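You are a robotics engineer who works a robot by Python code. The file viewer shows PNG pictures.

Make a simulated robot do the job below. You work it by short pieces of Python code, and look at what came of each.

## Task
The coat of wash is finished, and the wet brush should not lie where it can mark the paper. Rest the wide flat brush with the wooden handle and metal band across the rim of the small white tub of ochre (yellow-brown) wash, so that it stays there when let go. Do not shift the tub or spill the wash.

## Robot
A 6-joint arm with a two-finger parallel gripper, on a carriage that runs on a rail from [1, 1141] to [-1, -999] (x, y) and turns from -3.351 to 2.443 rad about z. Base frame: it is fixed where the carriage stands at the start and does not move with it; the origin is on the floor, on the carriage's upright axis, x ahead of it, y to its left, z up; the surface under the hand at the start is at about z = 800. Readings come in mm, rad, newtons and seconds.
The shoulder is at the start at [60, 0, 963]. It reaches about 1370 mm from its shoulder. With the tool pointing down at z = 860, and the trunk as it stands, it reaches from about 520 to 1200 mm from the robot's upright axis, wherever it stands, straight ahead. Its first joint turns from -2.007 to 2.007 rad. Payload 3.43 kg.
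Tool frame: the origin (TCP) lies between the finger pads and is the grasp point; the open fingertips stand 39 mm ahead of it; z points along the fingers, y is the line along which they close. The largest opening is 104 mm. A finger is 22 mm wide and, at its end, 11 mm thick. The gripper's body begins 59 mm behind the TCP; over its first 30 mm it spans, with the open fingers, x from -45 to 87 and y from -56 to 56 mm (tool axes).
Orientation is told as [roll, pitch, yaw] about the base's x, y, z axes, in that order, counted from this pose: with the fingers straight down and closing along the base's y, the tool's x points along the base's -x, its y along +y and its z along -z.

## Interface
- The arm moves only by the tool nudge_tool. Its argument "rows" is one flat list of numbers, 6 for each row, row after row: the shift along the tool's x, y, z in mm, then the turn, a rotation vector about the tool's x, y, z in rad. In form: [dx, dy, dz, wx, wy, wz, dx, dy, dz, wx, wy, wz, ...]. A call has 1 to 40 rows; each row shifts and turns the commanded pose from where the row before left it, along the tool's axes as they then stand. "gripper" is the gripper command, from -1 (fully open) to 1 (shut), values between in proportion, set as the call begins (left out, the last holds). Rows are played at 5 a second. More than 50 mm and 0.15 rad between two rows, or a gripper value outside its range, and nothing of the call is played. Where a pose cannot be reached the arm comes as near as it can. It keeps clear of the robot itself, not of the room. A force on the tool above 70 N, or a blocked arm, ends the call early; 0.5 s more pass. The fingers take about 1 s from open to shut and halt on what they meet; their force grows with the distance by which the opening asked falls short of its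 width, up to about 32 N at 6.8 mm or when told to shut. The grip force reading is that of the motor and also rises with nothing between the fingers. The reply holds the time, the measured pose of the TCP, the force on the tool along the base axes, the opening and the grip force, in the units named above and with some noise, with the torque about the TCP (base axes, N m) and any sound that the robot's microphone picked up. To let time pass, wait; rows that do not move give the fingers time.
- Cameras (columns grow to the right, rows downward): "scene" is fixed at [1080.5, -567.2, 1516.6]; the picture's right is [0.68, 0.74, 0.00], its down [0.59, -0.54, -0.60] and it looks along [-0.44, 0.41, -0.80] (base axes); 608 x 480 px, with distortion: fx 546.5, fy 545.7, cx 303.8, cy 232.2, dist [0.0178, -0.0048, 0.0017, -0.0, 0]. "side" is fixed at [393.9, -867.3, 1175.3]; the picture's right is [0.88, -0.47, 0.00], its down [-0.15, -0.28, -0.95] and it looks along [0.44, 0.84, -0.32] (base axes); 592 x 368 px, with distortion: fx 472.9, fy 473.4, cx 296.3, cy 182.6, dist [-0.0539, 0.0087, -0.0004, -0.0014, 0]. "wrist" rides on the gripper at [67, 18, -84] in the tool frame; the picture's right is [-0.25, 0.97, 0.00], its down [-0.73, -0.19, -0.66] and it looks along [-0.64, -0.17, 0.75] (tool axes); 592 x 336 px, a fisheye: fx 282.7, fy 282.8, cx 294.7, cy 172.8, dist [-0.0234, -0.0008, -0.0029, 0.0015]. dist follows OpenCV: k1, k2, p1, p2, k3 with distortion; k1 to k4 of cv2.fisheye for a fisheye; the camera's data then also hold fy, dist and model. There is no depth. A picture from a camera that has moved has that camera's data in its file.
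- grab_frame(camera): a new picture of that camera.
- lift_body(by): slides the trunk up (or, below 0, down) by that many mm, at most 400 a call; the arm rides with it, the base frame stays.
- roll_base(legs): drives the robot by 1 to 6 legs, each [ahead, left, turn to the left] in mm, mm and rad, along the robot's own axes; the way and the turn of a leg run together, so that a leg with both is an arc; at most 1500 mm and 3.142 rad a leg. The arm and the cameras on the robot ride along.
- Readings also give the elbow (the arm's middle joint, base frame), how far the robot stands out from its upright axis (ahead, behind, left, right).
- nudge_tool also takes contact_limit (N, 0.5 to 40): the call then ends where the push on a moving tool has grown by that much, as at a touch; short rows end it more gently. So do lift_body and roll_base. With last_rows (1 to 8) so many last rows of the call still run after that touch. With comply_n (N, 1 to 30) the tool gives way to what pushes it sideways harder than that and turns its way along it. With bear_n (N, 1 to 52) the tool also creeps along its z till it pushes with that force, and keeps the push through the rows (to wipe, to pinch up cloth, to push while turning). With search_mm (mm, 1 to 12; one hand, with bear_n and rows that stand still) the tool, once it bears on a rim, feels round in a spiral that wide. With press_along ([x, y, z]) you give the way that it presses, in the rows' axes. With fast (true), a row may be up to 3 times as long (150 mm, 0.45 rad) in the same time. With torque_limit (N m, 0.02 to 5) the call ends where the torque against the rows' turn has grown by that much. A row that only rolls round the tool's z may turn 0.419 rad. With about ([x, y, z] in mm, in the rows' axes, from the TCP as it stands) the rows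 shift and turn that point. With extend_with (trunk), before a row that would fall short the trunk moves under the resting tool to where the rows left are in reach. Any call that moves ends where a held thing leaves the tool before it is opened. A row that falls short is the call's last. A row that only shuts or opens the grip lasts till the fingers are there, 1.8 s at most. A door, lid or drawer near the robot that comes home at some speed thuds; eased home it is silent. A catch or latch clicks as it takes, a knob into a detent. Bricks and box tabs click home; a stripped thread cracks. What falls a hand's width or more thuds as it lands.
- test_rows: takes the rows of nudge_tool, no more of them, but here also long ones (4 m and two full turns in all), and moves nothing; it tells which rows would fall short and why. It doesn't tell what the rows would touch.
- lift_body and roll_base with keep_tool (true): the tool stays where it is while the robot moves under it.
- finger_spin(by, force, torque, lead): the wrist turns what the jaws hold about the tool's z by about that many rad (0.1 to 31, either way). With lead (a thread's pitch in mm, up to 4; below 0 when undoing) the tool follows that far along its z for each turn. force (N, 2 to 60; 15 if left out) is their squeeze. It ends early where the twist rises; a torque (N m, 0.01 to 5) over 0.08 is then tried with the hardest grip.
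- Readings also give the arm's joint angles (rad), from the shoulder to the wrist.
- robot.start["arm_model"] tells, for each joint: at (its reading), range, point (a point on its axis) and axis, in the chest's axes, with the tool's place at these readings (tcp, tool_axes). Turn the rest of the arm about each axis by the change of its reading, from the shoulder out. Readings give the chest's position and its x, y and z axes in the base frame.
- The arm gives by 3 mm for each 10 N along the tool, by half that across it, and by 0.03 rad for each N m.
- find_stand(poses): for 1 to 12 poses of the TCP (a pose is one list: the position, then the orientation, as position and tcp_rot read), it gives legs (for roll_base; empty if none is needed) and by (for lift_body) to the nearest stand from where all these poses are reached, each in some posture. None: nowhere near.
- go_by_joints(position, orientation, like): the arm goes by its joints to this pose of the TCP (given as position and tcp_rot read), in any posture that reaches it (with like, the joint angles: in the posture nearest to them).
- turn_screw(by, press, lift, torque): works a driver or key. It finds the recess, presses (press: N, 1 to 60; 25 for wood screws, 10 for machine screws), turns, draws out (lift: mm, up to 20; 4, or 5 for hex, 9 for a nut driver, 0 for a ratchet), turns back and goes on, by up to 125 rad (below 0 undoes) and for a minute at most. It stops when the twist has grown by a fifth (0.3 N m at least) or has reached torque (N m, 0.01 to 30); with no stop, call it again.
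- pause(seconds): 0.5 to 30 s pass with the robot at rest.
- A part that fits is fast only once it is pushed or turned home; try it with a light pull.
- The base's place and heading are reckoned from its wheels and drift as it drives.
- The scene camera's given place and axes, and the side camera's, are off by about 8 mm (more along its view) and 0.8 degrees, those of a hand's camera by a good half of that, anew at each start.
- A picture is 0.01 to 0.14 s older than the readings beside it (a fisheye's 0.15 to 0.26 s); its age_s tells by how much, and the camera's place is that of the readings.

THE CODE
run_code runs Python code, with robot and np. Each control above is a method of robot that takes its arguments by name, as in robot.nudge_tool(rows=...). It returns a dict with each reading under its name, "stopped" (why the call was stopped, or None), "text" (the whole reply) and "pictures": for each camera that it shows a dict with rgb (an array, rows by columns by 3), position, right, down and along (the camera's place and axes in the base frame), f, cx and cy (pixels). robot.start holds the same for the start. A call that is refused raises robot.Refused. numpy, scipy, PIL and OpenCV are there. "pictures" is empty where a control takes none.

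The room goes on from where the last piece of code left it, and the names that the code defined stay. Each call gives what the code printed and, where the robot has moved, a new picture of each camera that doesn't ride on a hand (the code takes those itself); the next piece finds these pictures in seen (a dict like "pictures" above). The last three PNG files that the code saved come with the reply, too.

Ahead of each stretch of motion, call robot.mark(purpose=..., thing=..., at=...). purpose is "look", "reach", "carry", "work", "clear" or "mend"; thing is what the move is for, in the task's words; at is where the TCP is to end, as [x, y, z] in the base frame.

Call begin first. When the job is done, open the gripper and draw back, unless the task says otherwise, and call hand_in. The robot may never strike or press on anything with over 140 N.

Request:
begin()

```text
The code runs in /workdir/runs/start0.
time_s: 0.0
position: [709.1, -63.6, 1092.0]
tcp_rot: [-0.001, 0.0, 0.0]
force: [0.8, 0.3, -0.5]
wrist_torque: [0.0, 0.0, -0.01]
grip_width: 104.3
grip_force: 0.1
joint angles: [0.098, 0.361, 0.0, 1.972, 0.0, 0.808, -0.098]
elbow: [347.1, -26.3, 1591.9]
trunk travel left (down, up): [-578.0, 412.0]
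robot x, y, heading: [1.5, -1.1, -0.001]
stands out: [771.0, 315.0, 1372.0, 1229.0]
chest position: [0.8, 0.4, 963.5]
chest axes: [[1.0, 0.0, 0.0], [0.0, 1.0, 0.0], [0.0, 0.0, 1.0]]
at 0 s; pictures: scene, side
```

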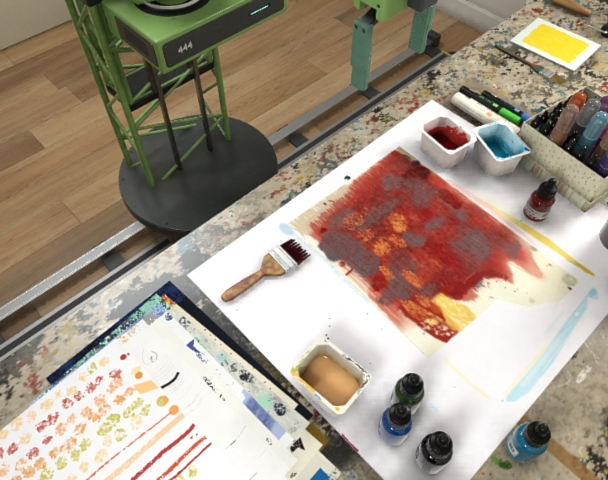

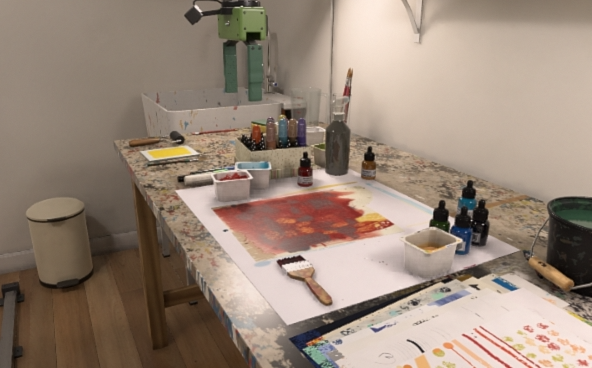

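```python
import cv2
from PIL import Image
print(robot.start.keys())
P=robot.start['pictures']
for k,v in P.items():
    print(k,{a:b for a,b in v.items() if a!='rgb'})
def crop(pic,x0,y0,x1,y1,s,name,grid=10):
    im=cv2.resize(pic['rgb'][y0:y1,x0:x1],None,fx=s,fy=s,interpolation=cv2.INTER_CUBIC)
    im=np.ascontiguousarray(im)
    if grid:
        for x in range((x0+grid-1)//grid*grid,x1,grid):
            X=int((x-x0+.5)*s); cv2.line(im,(X,0),(X,8),(0,255,255),1); cv2.putText(im,str(x),(X-12,20),0,0.35,(0,90,255),1)
        for y in range((y0+grid-1)//grid*grid,y1,grid):
            Y=int((y-y0+.5)*s); cv2.line(im,(0,Y),(8,Y),(0,255,255),1); cv2.putText(im,str(y),(10,Y+4),0,0.35,(0,90,255),1)
    Image.fromarray(im).save(name)
    return im
crop(P['scene'],205,225,385,425,5,'a.png')
crop(P['side'],260,205,480,320,5,'b.png')
w=robot.grab_frame(camera='wrist')
print(w.keys()); print(w['text'])
W0=w['pictures']['wrist']
print({a:b for a,b in W0.items() if a!='rgb'})
crop(W0,0,0,592,336,2,'c.png',50)
print(robot.start['arm_model'])
```

```text
dict_keys(['stopped', 'text', 'time_s', 'position', 'tcp_rot', 'force', 'wrist_torque', 'grip_width', 'grip_force', 'joint angles', 'elbow', 'trunk travel left (down, up)', 'robot x, y, heading', 'stands out', 'chest position', 'chest axes', 'pictures', 'arm_model'])
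scene {'position': array([1080.5, -567.2, 1516.6]), 'right': array([0.6762, 0.7367, 0.    ]), 'down': array([ 0.5895, -0.5411, -0.5997]), 'along': array([-0.4418,  0.4055, -0.8002]), 'f': 546.5, 'cx': 303.8, 'cy': 232.2, 'fy': 545.7, 'dist': array([ 0.0178, -0.0048,  0.0017, -0.    ,  0.    ]), 'model': 'radial', 'age_s': 0.047}
wrist {'position': array([ 641.7,  -45.9, 1176.5]), 'right': array([ 0.253 ,  0.9675, -0.0023]), 'down': array([ 0.7294, -0.1892,  0.6573]), 'along': array([ 0.6355, -0.168 , -0.7536]), 'f': 282.7, 'cx': 294.7, 'cy': 172.8, 'fy': 282.8, 'dist': array([-0.0234, -0.0008, -0.0029,  0.0015]), 'model': 'fisheye', 'age_s': 0.195}
side {'position': array([ 393.9, -867.3, 1175.3]), 'right': array([ 0.8836, -0.4683,  0.    ]), 'down': array([-0.1494, -0.2818, -0.9478]), 'along': array([ 0.4439,  0.8374, -0.3189]), 'f': 472.9, 'cx': 296.3, 'cy': 182.6, 'fy': 473.4, 'dist': array([-0.0539,  0.0087, -0.0004, -0.0014,  0.    ]), 'model': 'radial', 'age_s': 0.029}
dict_keys(['stopped', 'text', 'taken', 'pictures'])
taken
{'position': array([ 641.7,  -45.9, 1176.5]), 'right': array([ 0.253 ,  0.9675, -0.0023]), 'down': array([ 0.7294, -0.1892,  0.6573]), 'along': array([ 0.6355, -0.168 , -0.7536]), 'f': 282.7, 'cx': 294.7, 'cy': 172.8, 'fy': 282.8, 'dist': array([-0.0234, -0.0008, -0.0029,  0.0015]), 'model': 'fisheye', 'age_s': 0.195}
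{'at': [0.09721, 0.36146, 0.0, 1.97257, 0.0, 0.80756, -0.09721], 'range': [[-1.95477, 1.95477], [-0.31416, 2.70526], [0.0, 0.0], [0.03491, 2.56563], [-2.86234, 2.86234], [-2.00713, 2.00713], [-3.00197, 3.00197]], 'point': [[60.0, 0.0, -100.0], [60.0, 0.0, 0.0], [132.9, -7.1, 193.6], [346.1, -27.9, 629.0], [483.9, -41.3, 560.8], [708.9, -63.3, 344.6], [708.9, -63.3, 274.6]], 'axis': [[0.0, 0.0, -1.0], [0.097, 0.9953, 0.0], [0.0, 0.0, 0.0], [0.097, 0.9953, 0.0], [0.7192, -0.0701, -0.6912], [0.0971, 0.9953, 0.0], [0.0, 0.0, -1.0]], 'slides': [False, False, False, False, False, False, False], 'tcp': [708.9, -63.3, 130.1], 'tool_axes': [[-1.0, 0.0, 0.0], [0.0, 1.0, 0.0], [0.0, 0.0, -1.0]]}
at 0 s; pictures: a.png, b.png, c.png
```

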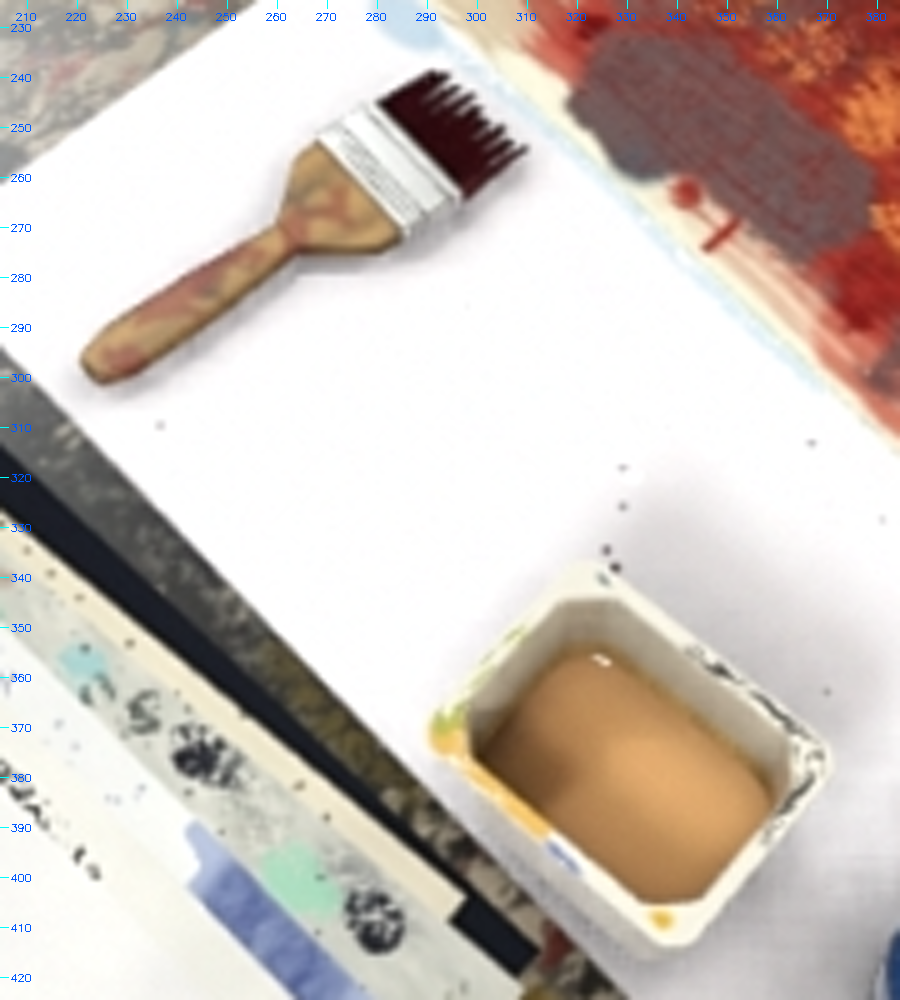

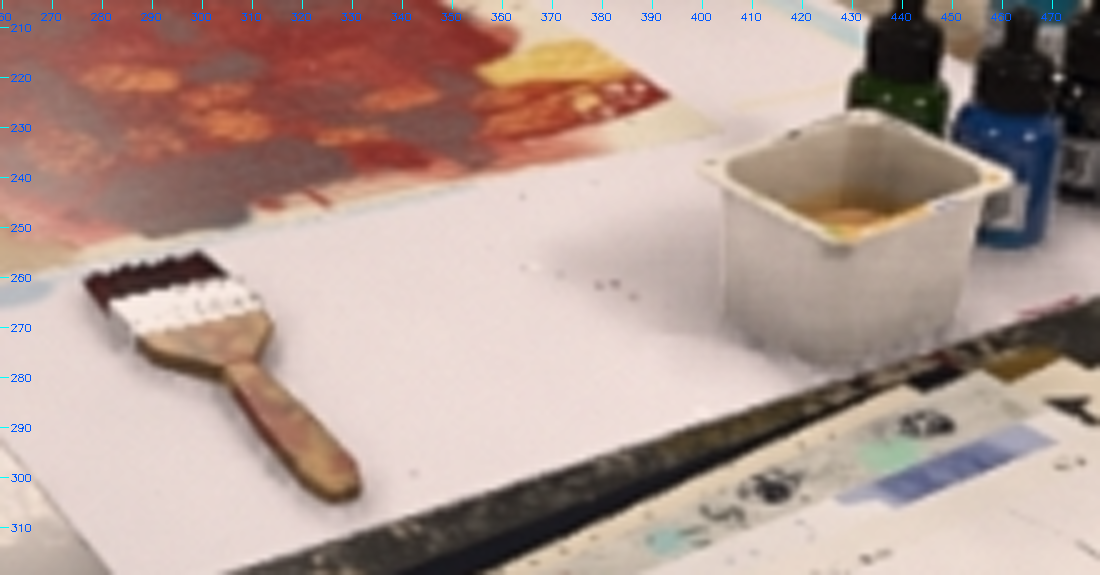

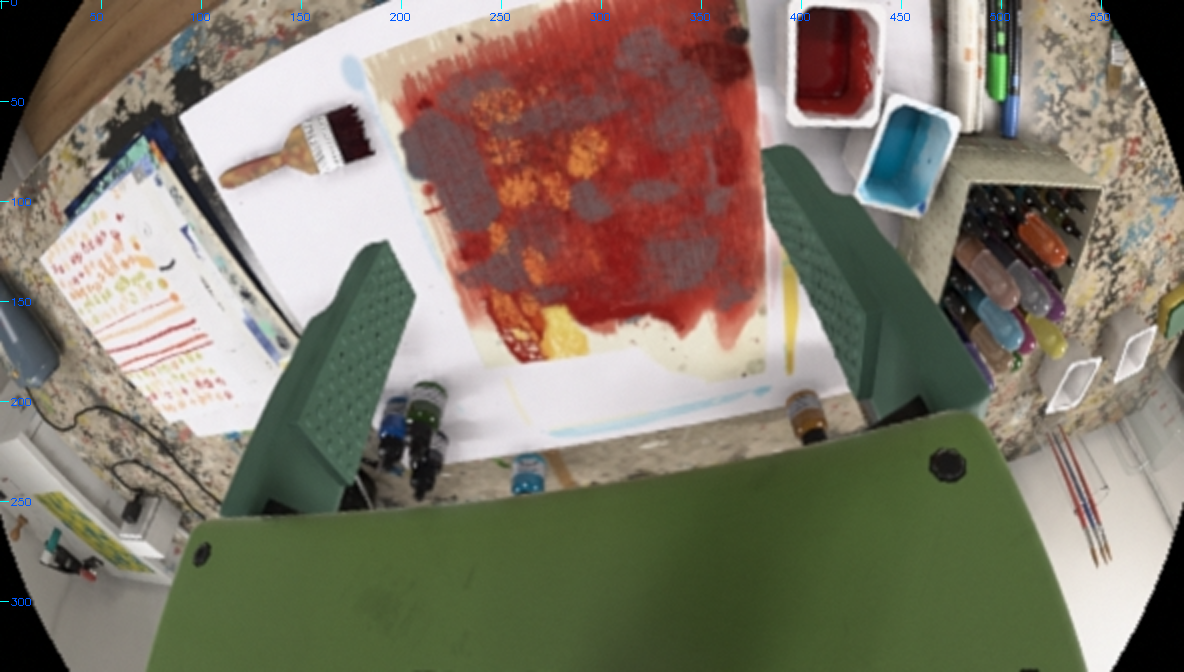

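```python
from scipy.spatial.transform import Rotation as Rot
from scipy.optimize import least_squares
np.set_printoptions(precision=2,suppress=True)
def KK(c): return np.array([[c['f'],0,c['cx']],[0,c['fy'],c['cy']],[0,0,1.]])
def RR(c): return np.array([c['right'],c['down'],c['along']],float)
def ray(c,uv):
    p=np.array([[uv]],float)
    n=(cv2.fisheye.undistortPoints(p,KK(c),np.array(c['dist'],float)) if c['model']=='fisheye' else cv2.undistortPoints(p,KK(c),np.array(c['dist'],float)))[0,0]
    d=RR(c).T@np.array([n[0],n[1],1]); return np.array(c['position'],float),d/np.linalg.norm(d)
def proj(c,X):
    X=np.atleast_2d(np.array(X,float)); Y=(X-c['position'])@RR(c).T
    if c['model']=='fisheye':
        r=np.hypot(Y[:,0],Y[:,1]); th=np.arctan2(r,Y[:,2]); k=c['dist']
        td=th*(1+k[0]*th**2+k[1]*th**4+k[2]*th**6+k[3]*th**8)
        return np.c_[c['cx']+c['f']*td*Y[:,0]/r,c['cy']+c['fy']*td*Y[:,1]/r]
    return cv2.projectPoints(Y,np.zeros(3),np.zeros(3),KK(c),np.array(c['dist'],float))[0][:,0]
def onz(c,uv,z):
    o,d=ray(c,uv); return o+d*(z-o[2])/d[2]
def tri(*a):
    A=np.zeros((3,3));b=np.zeros(3);rs=[ray(c,u) for c,u in a]
    for o,d in rs:
        M=np.eye(3)-np.outer(d,d);A+=M;b+=M@o
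    X=np.linalg.solve(A,b)
    return X,np.array([np.linalg.norm(np.cross(X-o,d)) for o,d in rs])
S0,D0=P['scene'],P['side']
def avg(cam,n=8):
    ps=[robot.grab_frame(camera=cam)['pictures'][cam] for i in range(n)]
    c=dict(ps[-1]); c['rgb']=np.mean([p['rgb'] for p in ps],0).round().astype(np.uint8)
    for k in ('position','right','down','along'): c[k]=np.mean([p[k] for p in ps],0)
    return c
S0=avg('scene');D0=avg('side');W0=avg('wrist')
sa=lambda x,y:(205+x/5-.5,225+y/5-.5)
sb=lambda x,y:(260+x/5-.5,205+y/5-.5)
sc=lambda x,y:(x/2-.5,y/2-.5)
for n,a,b,c in [('hend',(88,372),(342,492),(222,180)),('neck',(288,237),(240,368),(285,157)),('ferL',(320,140),(135,337),(300,124)),('ferR',(403,233),(262,310),(318,173)),('fer2L',(377,101),(110,301),(326,112)),('fer2R',(462,195),(232,279),(345,163))]:
    print(n,tri((S0,sa(*a)),(D0,sb(*b))),tri((S0,sa(*a)),(D0,sb(*b)),(W0,sc(*c))))
for n,a,b in [('c1',(595,560),(700,166)),('c2',(430,735),(845,243)),('c3',(675,948),(1012,177)),('c4',(832,765),(865,110)),('dot',(160,425),(413,472)),('dot2',(607,550),(615,284)),('dot3',(615,567),(634,297))]:
    print(n,tri((S0,sa(*a)),(D0,sb(*b))))
crop(S0,0,0,608,480,2,'a.png',50)
crop(D0,0,0,592,368,2,'b.png',50)
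crop(W0,80,20,240,130,7,'c.png',10)
```

```text
hend (array([ 699.34, -382.31,  806.73]), array([1.94, 1.94])) (array([ 701.29, -379.49,  803.98]), array([4.49, 1.6 , 3.8 ]))
neck (array([ 705.53, -310.2 ,  808.91]), array([3.5, 3.5])) (array([ 707.4 , -307.41,  806.69]), array([5.24, 3.15, 3.59]))
ferL (array([ 685.1 , -279.82,  809.9 ]), array([3.35, 3.35])) (array([ 687.31, -278.61,  809.45]), array([4.74, 3.  , 3.65]))
ferR (array([ 728.63, -283.57,  809.96]), array([3.31, 3.31])) (array([ 730.08, -282.66,  809.67]), array([4.03, 3.09, 2.36]))
fer2L (array([ 687.09, -257.77,  811.69]), array([3.61, 3.61])) (array([ 688.53, -255.2 ,  809.8 ]), array([4.92, 3.3 , 3.  ]))
fer2R (array([ 730.41, -260.8 ,  809.89]), array([3.22, 3.22])) (array([ 731.62, -258.86,  808.57]), array([4.07, 3.06, 2.3 ]))
c1 (array([ 861.69, -332.04,  851.49]), array([4.41, 4.41]))
c2 (array([ 866.92, -395.14,  849.99]), array([3.1, 3.1]))
c3 (array([ 947.01, -386.54,  849.55]), array([2.34, 2.34]))
c4 (array([ 941.44, -325.03,  850.4 ]), array([2.55, 2.55]))
dot (array([ 726.09, -376.97,  802.54]), array([2.48, 2.48]))
dot2 (array([ 846.4 , -310.98,  803.6 ]), array([5.34, 5.34]))
dot3 (array([ 851.42, -312.94,  799.45]), array([6.97, 6.97]))
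at 0 s; pictures: a.png, b.png, c.png
```

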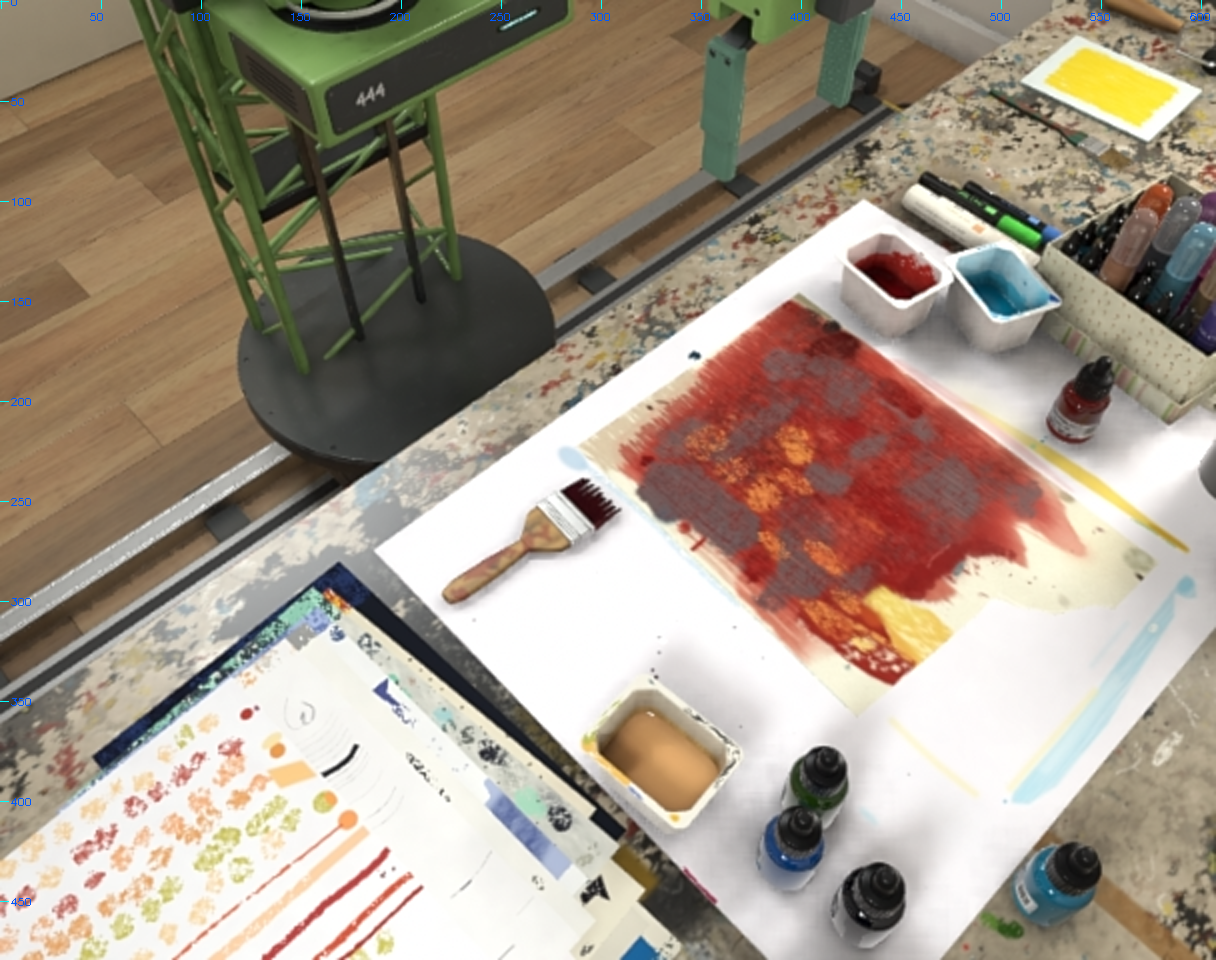

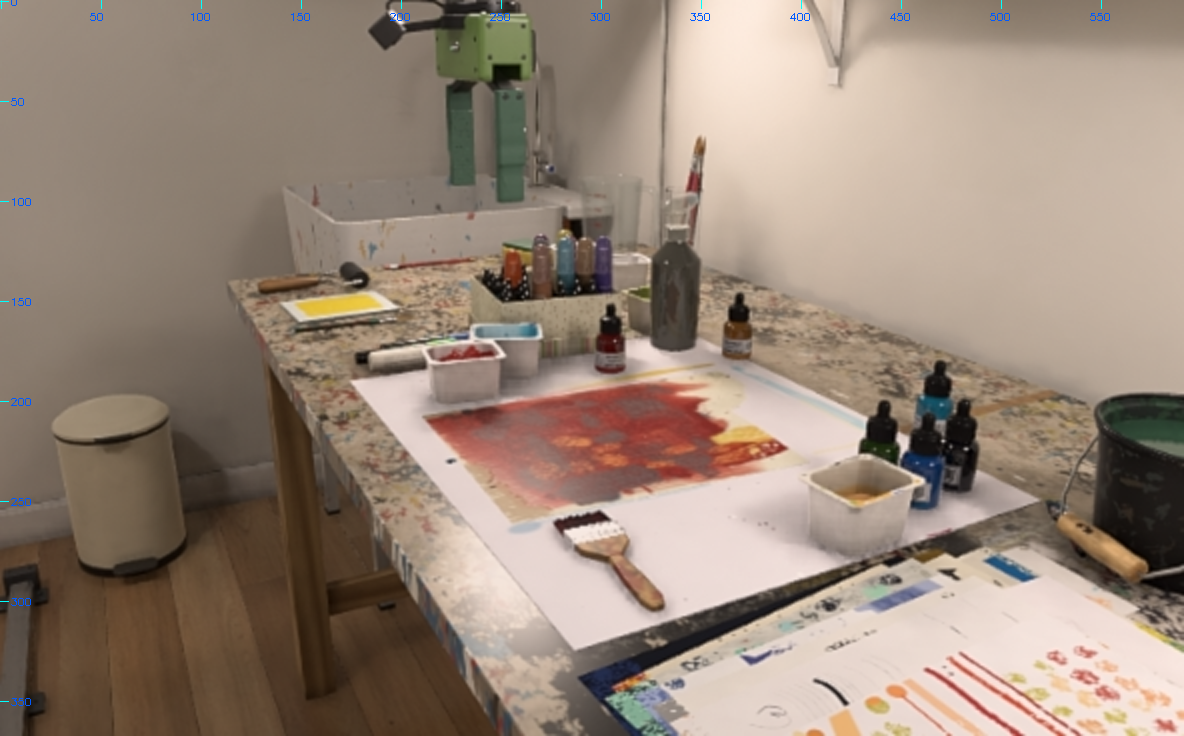

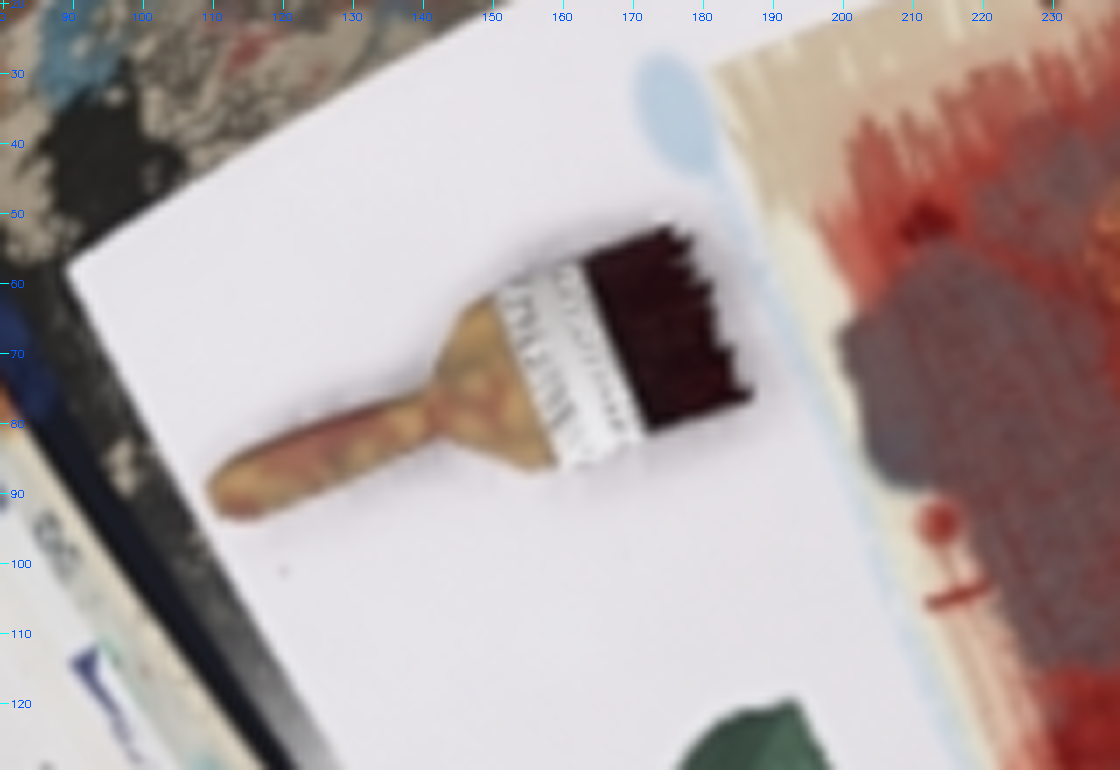

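```python
def ortho(c,x0,x1,y0,y1,z,s=1.0):
    # picture: right = +y, down = +x
    xs=np.arange(x0,x1,1/s); ys=np.arange(y0,y1,1/s)
    Yg,Xg=np.meshgrid(ys,xs)
    uv=proj(c,np.c_[Xg.ravel(),Yg.ravel(),np.full(Xg.size,z)]).astype(np.float32).reshape(*Xg.shape,2)
    return cv2.remap(c['rgb'],uv[...,0],uv[...,1],cv2.INTER_CUBIC)
B=(580,1200,-620,200)
O=[ortho(c,*B,800) for c in (S0,D0,W0)]
Image.fromarray(O[0]).save('a.png');Image.fromarray(O[1]).save('b.png');Image.fromarray(O[2]).save('c.png')
```

```text
at 0 s; pictures: a.png, b.png, c.png
```

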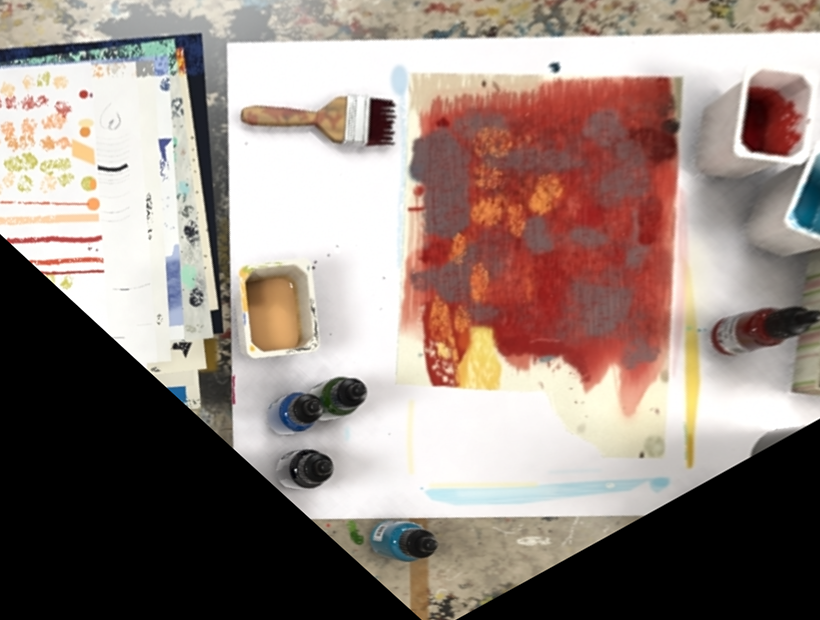

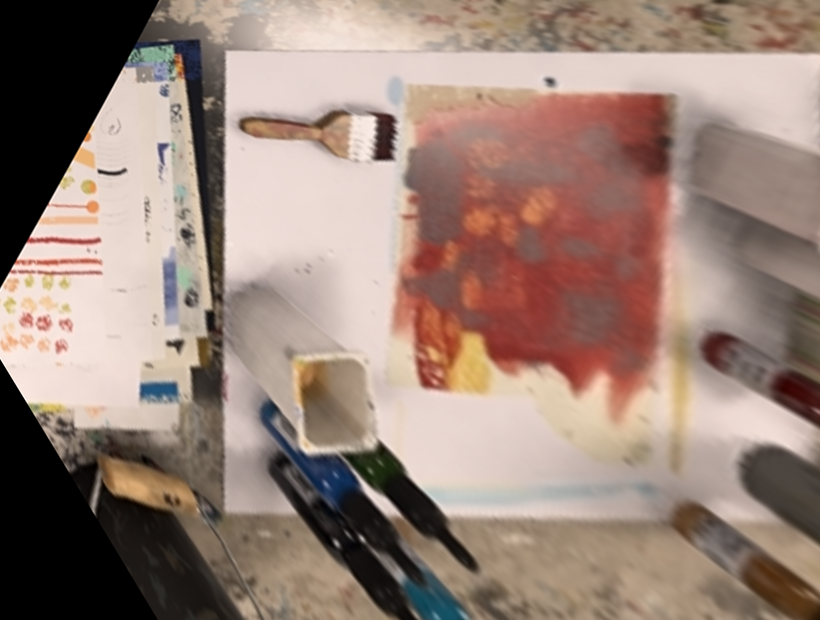

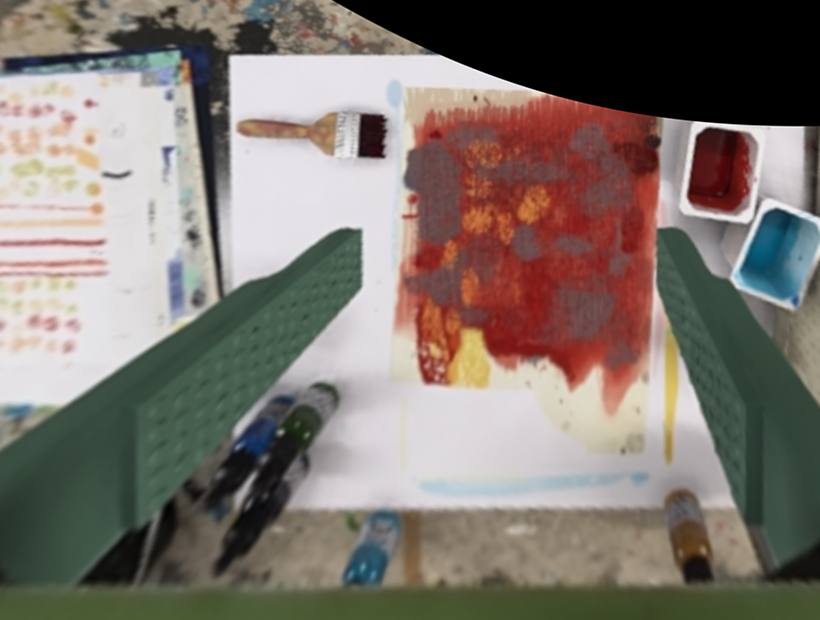

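```python
p0=np.array(robot.start['position'])
tips=[p0+[sx*11,sy*y,-39] for sy in(-1,1) for y in (52,63) for sx in(-1,1)]
for c,b,s,n in((S0,(340,10,450,100),9,'a.png'),(D0,(200,30,290,110),10,'b.png'),(W0,(150,50,450,200),4,'c.png')):
    im=crop(c,*b,s,n)
    uv=proj(c,tips);print(uv)
    for u in uv: cv2.circle(im,(int((u[0]-b[0]+.5)*s),int((u[1]-b[1]+.5)*s)),3,(255,0,0),-1)
    Image.fromarray(im).save(n)
```

```text
[[359.85  87.47]
 [372.01  95.42]
 [354.03  91.1 ]
 [366.19  99.15]
 [411.6   55.21]
 [423.77  62.3 ]
 [416.74  52.  ]
 [428.91  59.01]]
[[247.38  99.46]
 [259.24  98.53]
 [249.87 100.33]
 [261.84  99.39]
 [226.39  92.1 ]
 [237.32  91.34]
 [224.41  91.41]
 [235.25  90.66]]
[[194.47 121.89]
 [211.05 153.69]
 [177.69 127.16]
 [194.8  157.76]
 [394.56  75.44]
 [397.59 113.95]
 [415.35  72.31]
 [416.87 110.57]]
at 0 s; pictures: a.png, b.png, c.png
```

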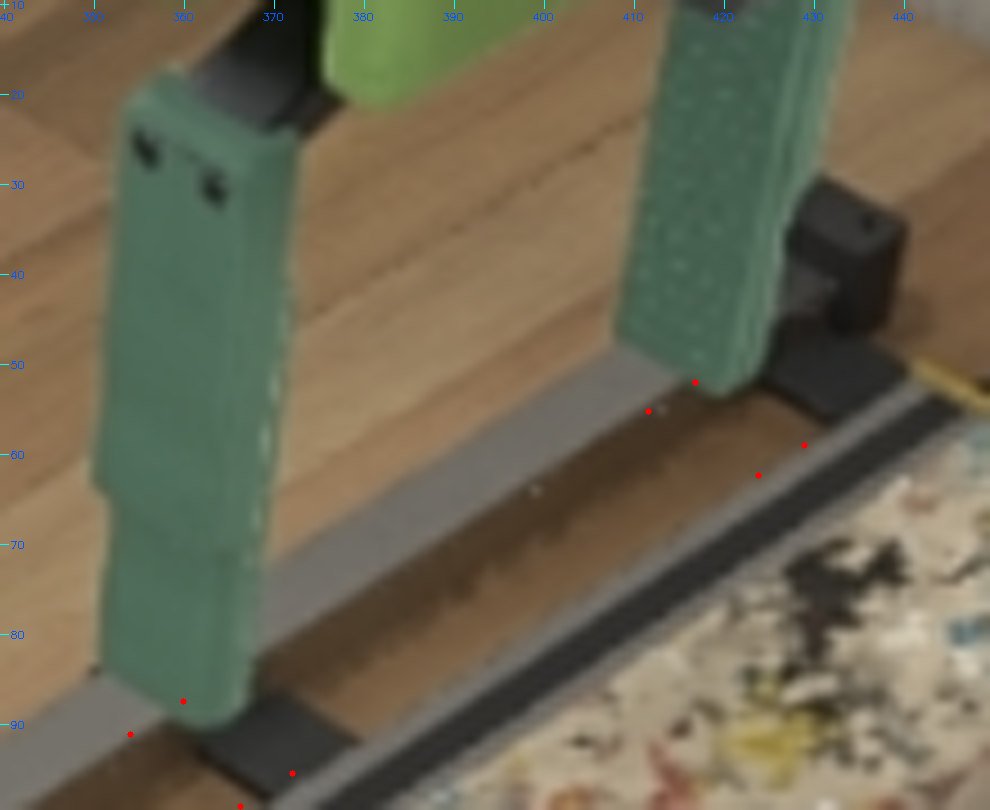

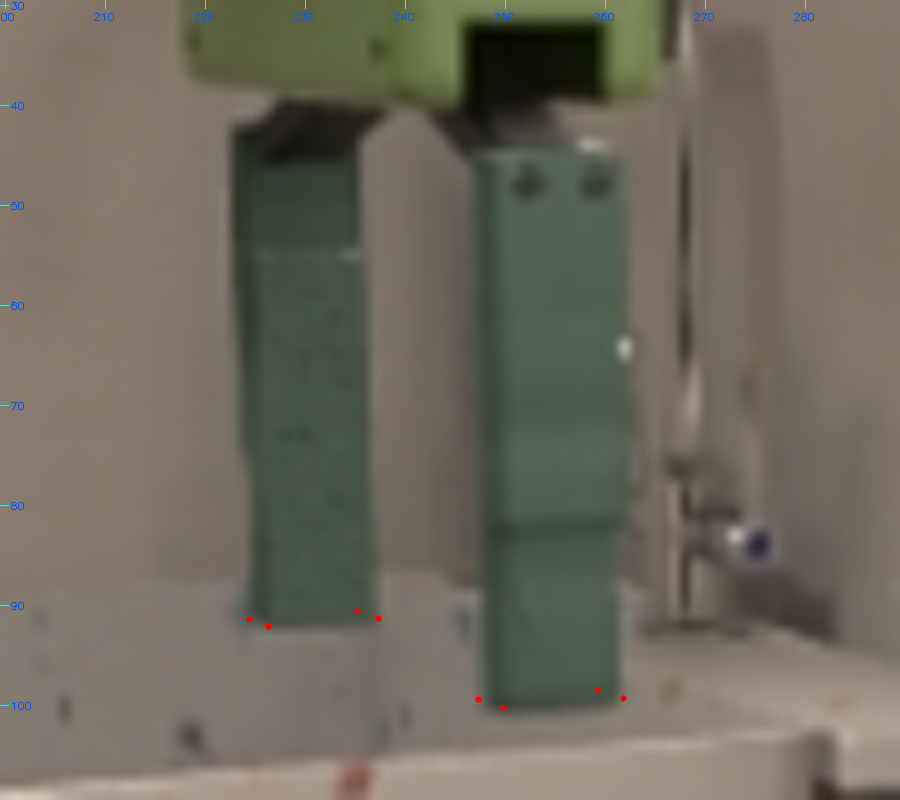

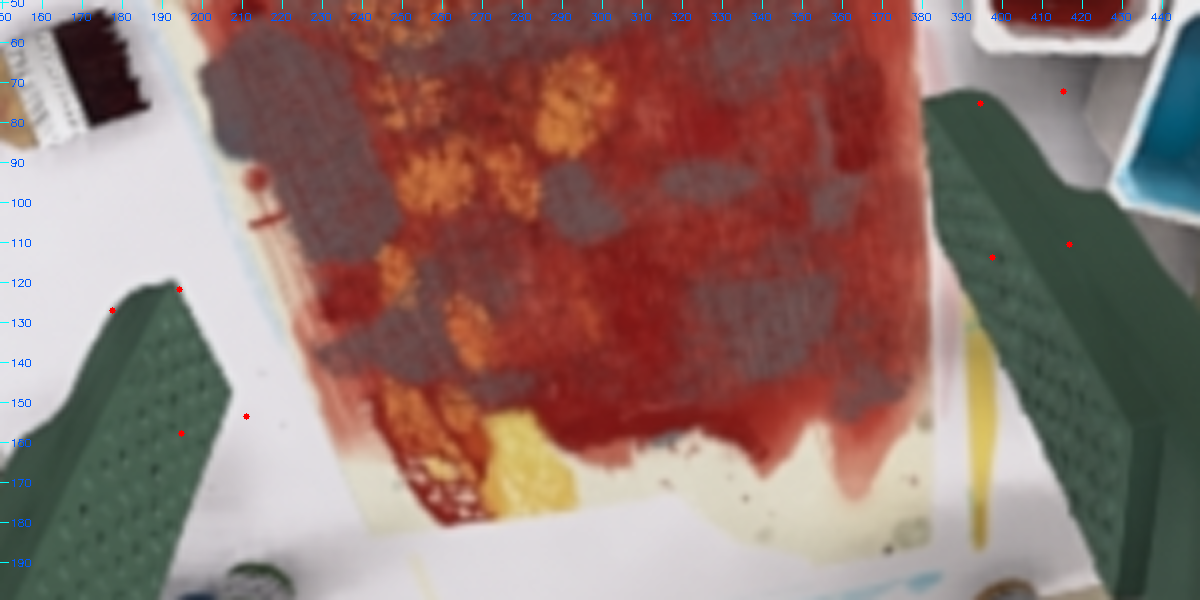

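```python
def feat(im):
    g=im.astype(np.float32); g=np.log(g+20)
    return cv2.GaussianBlur(g,(0,0),1.6)-cv2.GaussianBlur(g,(0,0),9)
def match(cA,cB,pts,z=800,h=20,r=24,maskB=None,thr=0.7):
    a=ortho(cA,*B,z);b=ortho(cB,*B,z);fa,fb=feat(a),feat(b);out={}
    mb=None
    if maskB is not None:
        mb=ortho(dict(cB,rgb=maskB),*B,z)
    for (x,y) in pts:
        i,j=int(x-B[0]),int(y-B[2])
        if i-h-r<0 or j-h-r<0: continue
        T=fa[i-h:i+h+1,j-h:j+h+1];S=fb[i-h-r:i+h+r+1,j-h-r:j+h+r+1]
        if S.shape[:2]!=(2*(h+r)+1,)*2: continue
        m=cv2.matchTemplate(S,T,cv2.TM_CCOEFF_NORMED);u,v=np.unravel_index(m.argmax(),m.shape)
        if m[u,v]<thr or min(u,v)==0 or max(u,v)==2*r: continue
        H=np.array([[m[u+1,v]+m[u-1,v]-2*m[u,v],(m[u+1,v+1]+m[u-1,v-1]-m[u+1,v-1]-m[u-1,v+1])/4],[0,m[u,v+1]+m[u,v-1]-2*m[u,v]]]);H[1,0]=H[0,1]
        if np.linalg.eigvalsh(H).max()>-0.012: continue
        d=-np.linalg.solve(H,[(m[u+1,v]-m[u-1,v])/2,(m[u,v+1]-m[u,v-1])/2])
        ii,jj=i+u-r,j+v-r
        if mb is not None and mb[ii-h:ii+h+1,jj-h:jj+h+1].min()<128: continue
        out[(x,y)]=(proj(cA,[x,y,z])[0],proj(cB,[x+u-r+d[0],y+v-r+d[1],z])[0])
    return out
pts=[(x,y) for x in range(650,1090,25) for y in range(-225,70,25)]+[(625,-392),(1096,-386),(968,-386),(625,-380),(625,-200),(625,-50),(1110,-260),(1120,-90)]
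mW0=np.full((336,592),255,np.uint8)
cv2.fillPoly(mW0,[np.array([[0,336],[100,255],[150,155],[180,118],[196,117],[211,148],[180,250],[425,205],[378,110],[378,70],[400,68],[435,95],[500,195],[592,336]])],0)
MD=match(S0,D0,pts);MW=match(S0,W0,pts,maskB=mW0)
print(len(MD),len(MW))
def adj(c,p):
    # p: shift (mm) and turn (rad) in the camera's own axes
    R=RR(c); R2=Rot.from_rotvec(p[3:6]).as_matrix()@R
    return dict(c,position=np.array(c['position'])+R.T@p[:3],right=R2[0],down=R2[1],along=R2[2])
def onzs(c,uvs,z):
    p=np.array(uvs,float).reshape(-1,1,2)
    n=(cv2.fisheye.undistortPoints(p,KK(c),np.array(c['dist'],float)) if c['model']=='fisheye' else cv2.undistortPoints(p,KK(c),np.array(c['dist'],float)))[:,0]
    d=np.c_[n,np.ones(len(n))]@RR(c);o=np.array(c['position']);return o+d*((z-o[2])/d[:,2])[:,None]
def arr(M): return np.array([v[0] for v in M.values()]),np.array([v[1] for v in M.values()])
WV=[(W0,arr(MW))]; aD=arr(MD)
def res(p):
    s,d=adj(S0,p[:6]),adj(D0,p[6:12]);z=p[18];hw,hy=p[19],p[20]
    r=[((proj(d,onzs(s,aD[0],z))-aD[1])/0.4).ravel()]
    for w,a in WV: r.append(((proj(adj(w,p[12:18]),onzs(s,a[0],z))-a[1])/0.5).ravel())
    T=lambda sx,sy:p0+[sx*hw,sy*hy,-39]
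    w=adj(W0,p[12:18])
    r.append(((proj(w,[T(-1,-1),T(1,-1),T(-1,1),T(1,1)])-[[193,119],[207.5,147.3],[380,74.3],[383.3,109]])/1.0).ravel())
    r.append(((proj(s,[T(-1,1),T(1,1)])-[[407.7,47.3],[418.6,53.7]])/1.0).ravel())
    r.append(((proj(s,[p0+[0,-hy-9,-39]])-[[356.5,87.7]])/1.2).ravel())
    r.append(((proj(d,[p0+[0,-hy-5,-39],p0+[0,hy+5,-39]])-[[254.7,100.0],[230.9,91.8]])/0.7).ravel())
    sg=np.array([5,5,8,.009,.009,.009])
    r+= [p[:6]/sg,p[6:12]/sg,p[12:18]/(sg*.55),[(z-800)/8,(hw-10.5)/1,(hy-52)/1.5]]
    return np.concatenate(r)
x0=np.r_[np.zeros(18),800,10.5,52]
sol=least_squares(res,x0,loss='soft_l1',x_scale=np.r_[[1,1,1,.002,.002,.002]*3,1,1,1]);pp=sol.x
np.set_printoptions(precision=4,suppress=True)
print(pp[:18].reshape(3,6),pp[18:],np.sqrt(np.mean(sol.fun**2)));print(sol.fun[-39:])
print(np.sqrt(np.diag(np.linalg.inv(sol.jac.T@sol.jac))))
np.set_printoptions(precision=2,suppress=True)
S,D,W=adj(S0,pp[:6]),adj(D0,pp[6:12]),adj(W0,pp[12:18])
def report():
    for n,a,b,c in [('hend',(88,372),(342,492),(222,180)),('neck',(288,237),(240,368),(285,157)),('ferL',(320,140),(135,337),(300,124)),('ferR',(403,233),(262,310),(318,173)),('fer2L',(377,101),(110,301),(326,112)),('fer2R',(462,195),(232,279),(345,163)),('tipL',(445,70),(84,277),(352,104)),('tipR',(528,148),(205,252),(375,153))]:
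        print(n,tri((S,sa(*a)),(D,sb(*b)),(W,sc(*c))))
    for n,a,b in [('c1',(595,560),(700,166)),('c2',(430,735),(845,243)),('c3',(675,948),(1012,177)),('c4',(832,765),(865,110)),('dot',(160,425),(413,472))]:
        print(n,tri((S,sa(*a)),(D,sb(*b))))
    for n,a,b in [('green',(826,760),(884,402)),('blue',(801,821),(928,414)),('black',(883,879),(963,400))]:
        print(n,tri((S,sc(*a)),(D,sc(*b))))
report()
```

```text
117 137
[[  0.2777   0.0177   5.4108   0.011   -0.0075  -0.0068]
 [  1.5064  -4.1817  -0.5189   0.0027   0.0003   0.0094]
 [  3.439    3.4443 -12.4257   0.008   -0.0077  -0.0027]] [800.4984  10.5877  52.9626] 0.6405447686690875
[ 0.0804  0.0719  0.2855  0.046  -0.3441  0.2136 -0.0103 -0.2495  0.0088
 -0.6835  0.9503 -0.2423 -0.5377 -0.5949  0.0568  0.3751  0.1018 -0.2093
  0.0555  0.0035  0.6763  1.2261 -0.8388 -0.7602  0.3013 -0.8363 -0.0649
  0.3001  0.0323  1.0396  1.2505  1.2525 -2.824   1.6094 -1.5652 -0.5492
  0.0623  0.0877  0.6417]
[2.4462 2.0534 5.2061 0.0017 0.0024 0.0026 2.7843 1.7392 5.9076 0.0012
 0.003  0.0014 0.5794 0.5306 1.2826 0.0018 0.003  0.0024 1.9239 0.3143
 0.5299]
hend (array([ 706.62, -379.49,  803.45]), array([0.92, 0.88, 0.68]))
neck (array([ 712.85, -307.19,  805.  ]), array([0.31, 0.65, 0.59]))
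ferL (array([ 692.52, -278.1 ,  807.01]), array([0.92, 0.73, 0.8 ]))
ferR (array([ 735.83, -282.41,  807.81]), array([1.04, 0.48, 0.89]))
fer2L (array([ 693.74, -254.44,  806.86]), array([0.6 , 1.04, 1.28]))
fer2R (array([ 737.45, -258.35,  806.19]), array([0.76, 0.75, 0.79]))
tipL (array([ 696.73, -231.05,  804.59]), array([2.31, 0.36, 2.14]))
tipR (array([ 739.39, -232.24,  804.63]), array([0.97, 1.8 , 1.16]))
c1 (array([ 868.55, -331.47,  851.66]), array([1.18, 1.18]))
c2 (array([ 873.73, -394.57,  851.02]), array([0.5, 0.5]))
c3 (array([ 953.1 , -386.88,  851.86]), array([0.37, 0.37]))
c4 (array([ 947.69, -325.41,  851.85]), array([0.75, 0.75]))
dot (array([ 733.74, -374.9 ,  800.35]), array([0.22, 0.22]))
green (array([ 988.56, -301.33,  883.44]), array([1.98, 1.98]))
blue (array([1002.35, -339.85,  883.35]), array([1.83, 1.83]))
black (array([1054.69, -331.35,  884.44]), array([1.8, 1.8]))
at 0 s; pictures: none, as the robot has not moved
```

```python
def oview(c,b,z,s,name=None,g=10):
    im=np.ascontiguousarray(ortho(c,*b,z,s))
    for x in range(int(np.ceil(b[0]/g)*g),b[1],g):
        Y=int((x-b[0])*s);cv2.line(im,(0,Y),(8,Y),(0,90,255),1);cv2.putText(im,str(x),(10,Y+4),0,0.35,(0,90,255),1)
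        for y in range(int(np.ceil(b[2]/g)*g),b[3],g): cv2.circle(im,(int((y-b[2])*s),Y),1,(0,160,255),-1)
    for y in range(int(np.ceil(b[2]/g)*g),b[3],g):
        X=int((y-b[2])*s);cv2.line(im,(X,0),(X,8),(0,90,255),1);cv2.putText(im,str(y),(X-16,20),0,0.35,(0,90,255),1)
    if name: Image.fromarray(im).save(name)
    return im
bb=(680,750,-395,-220)
Image.fromarray(np.vstack([oview(S,bb,805,6),oview(W,bb,805,6)])).save('a.png')
tb=(855,970,-410,-310)
Image.fromarray(np.hstack([oview(S,tb,851.5,6),oview(D,tb,851.5,6)])).save('b.png')
R00=np.diag([-1.,1,-1])
def Rof(rpy): return Rot.from_euler('xyz',rpy).as_matrix()@R00
cmd=dict(p=p0.copy(),R=Rof([0,0,0]))
def rows_for(poses):
    p,R=cmd['p'],cmd['R'];rows=[]
    for q,Q in poses:
        rows+=list(R.T@(q-p))+list(Rot.from_matrix(R.T@Q).as_rotvec());p,R=q,Q
    return [float(v) for v in rows]
def path(ctrl,rpy,n):
    # a Bezier curve from the commanded pose, eased at both ends
    C=[cmd['p']]+[np.array(c,float) for c in ctrl];R0=cmd['R'];rv=Rot.from_matrix(R0.T@Rof(rpy)).as_rotvec();out=[]
    for i in range(1,n+1):
        t=i/n;t=t*t*(3-2*t);c=list(C)
        while len(c)>1: c=[a*(1-t)+b*t for a,b in zip(c,c[1:])]
        out.append((c[0],R0@Rot.from_rotvec(rv*t).as_matrix()))
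    return out
def go(poses,**k):
    r=robot.nudge_tool(rows=rows_for(poses),**k);cmd['p'],cmd['R']=poses[-1];print(r['text']);return r
yaw=np.radians(85.8)
ps=path([[709,-346,1010],[709,-346,895]],[0,0,yaw],17)
rw=np.array(rows_for(ps)).reshape(-1,6);print(np.linalg.norm(rw[:,:3],axis=1).max(),np.linalg.norm(rw[:,3:],axis=1).max())
more=[(np.array([709,-346,840.]),Rof([0,0,yaw])),(np.array([915,-415,930.]),Rof([0,0,1.66])),(np.array([915,-415,890.]),Rof([0,0,1.66]))]
print(robot.test_rows(rows=rows_for(ps+more))['text'])
```

```text
35.62706039867271 0.13197928999092662
would fall short: row 8, 9, 10, 11, 12, 13, 14, 15, 16, 17, 18, 19, 20 (row 8: the arm would meet the robot's body; short by 11.0 mm and 0.035 rad; no clear posture reaches the last pose from here; it does with the tool turned by [-0.524, -0.052, 0.0] rad about the base axes; with extend_with the robot looks for a place from which the rows are in reach)
at 0 s; pictures: scene, side, a.png, b.png
```

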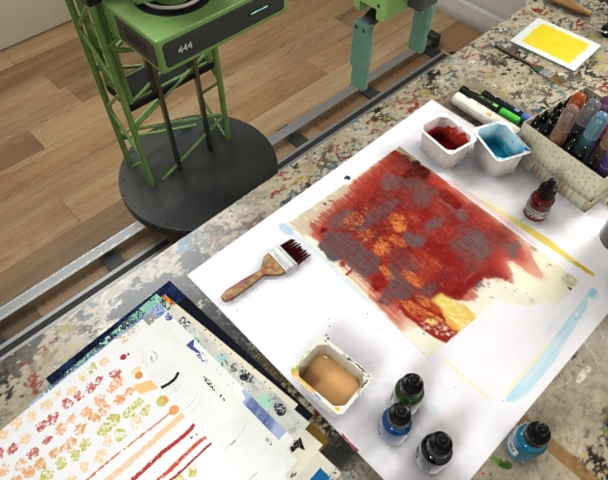

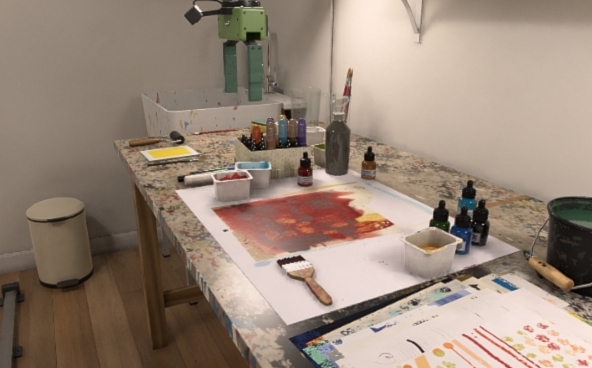

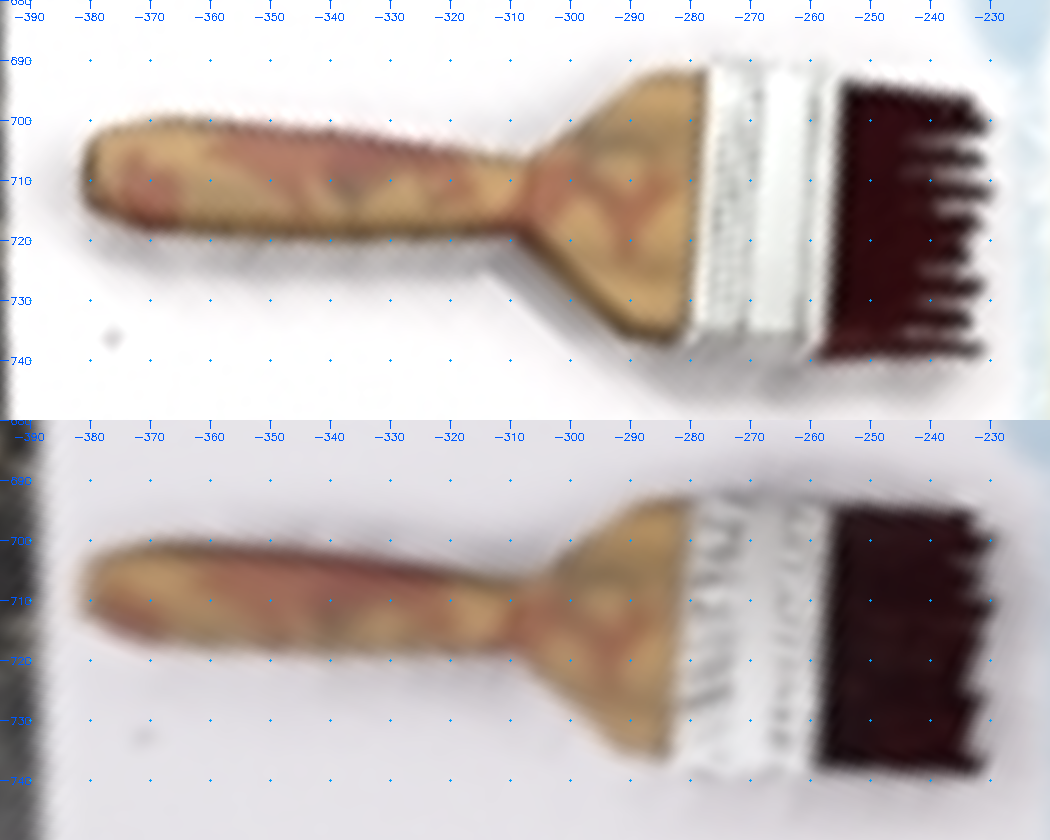

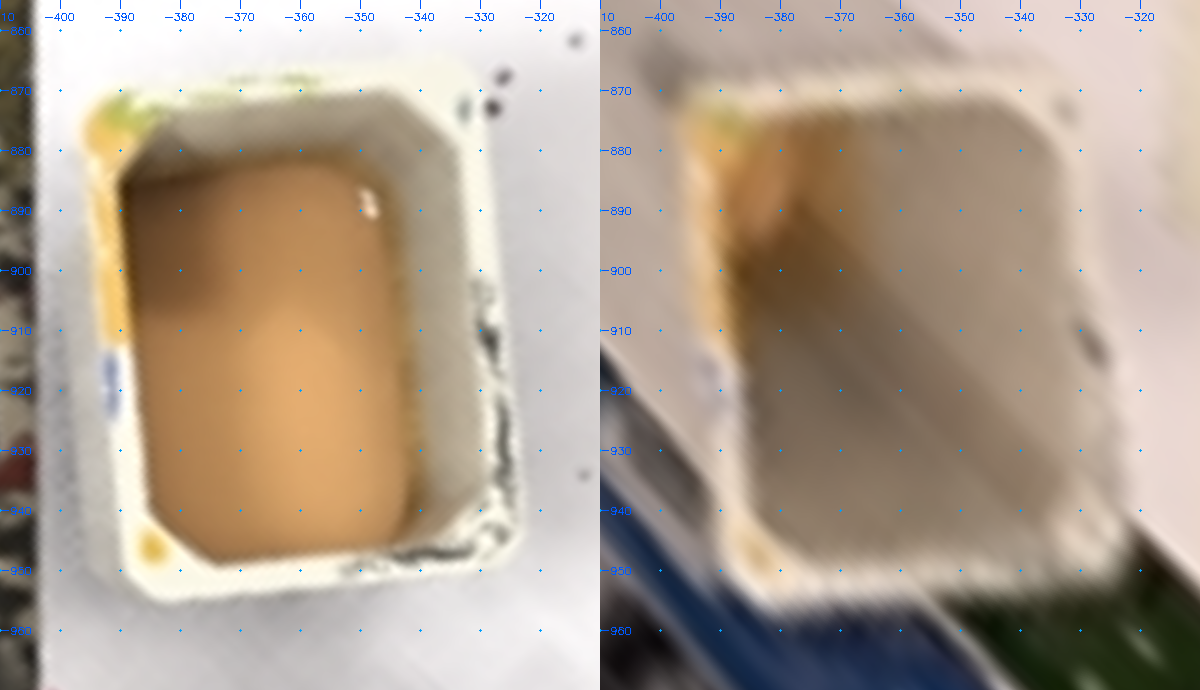

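```python
for y1,y2 in((1.497,1.655),(1.497-np.pi,1.655-np.pi)):
    poses=[[709,-346,930,0,0,y1],[709,-346,838,0,0,y1],[915,-417,960,0,0,y2],[915,-417,888,0,0,y2]]
    r=robot.find_stand(poses=poses);print(r)
for yw in(0,-1.64):
    ps=path([[709,-346,1010],[709,-346,895]],[0,0,yw],17)
    print(robot.test_rows(rows=rows_for(ps))['text'], ps[6][0],ps[7][0])
```

```text
{'stopped': None, 'text': 'legs: [[-0.1, -150.0, 0.0]]\nby: 0.0', 'legs': [[-0.1, -150.0, 0.0]], 'by': 0.0, 'pictures': {}}
{'stopped': None, 'text': 'legs: [[-0.1, -150.0, 0.0]]\nby: 0.0', 'legs': [[-0.1, -150.0, 0.0]], 'by': 0.0, 'pictures': {}}
would fall short: row 8, 9, 10, 11, 12, 13, 14, 15 (row 8: the arm would meet the robot's body; short by 11.0 mm and 0.0 rad; no clear posture reaches the last pose from here; it does with the tool turned by [-0.524, 0.0, 0.0] rad about the base axes; with extend_with the robot looks for a place from which the rows are in reach) [ 709.04 -233.57 1026.99] [ 709.03 -262.41 1010.37]
would fall short: row 8, 9, 10, 11, 12, 13, 14, 15 (row 8: the arm would meet the robot's body; short by 12.0 mm and 0.052 rad; no clear posture reaches the last pose from here; it does with the tool turned by [-0.524, 0.035, 0.0] rad about the base axes; with extend_with the robot looks for a place from which the rows are in reach) [ 709.04 -233.57 1026.99] [ 709.03 -262.41 1010.37]
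at 0 s; pictures: scene, side
```

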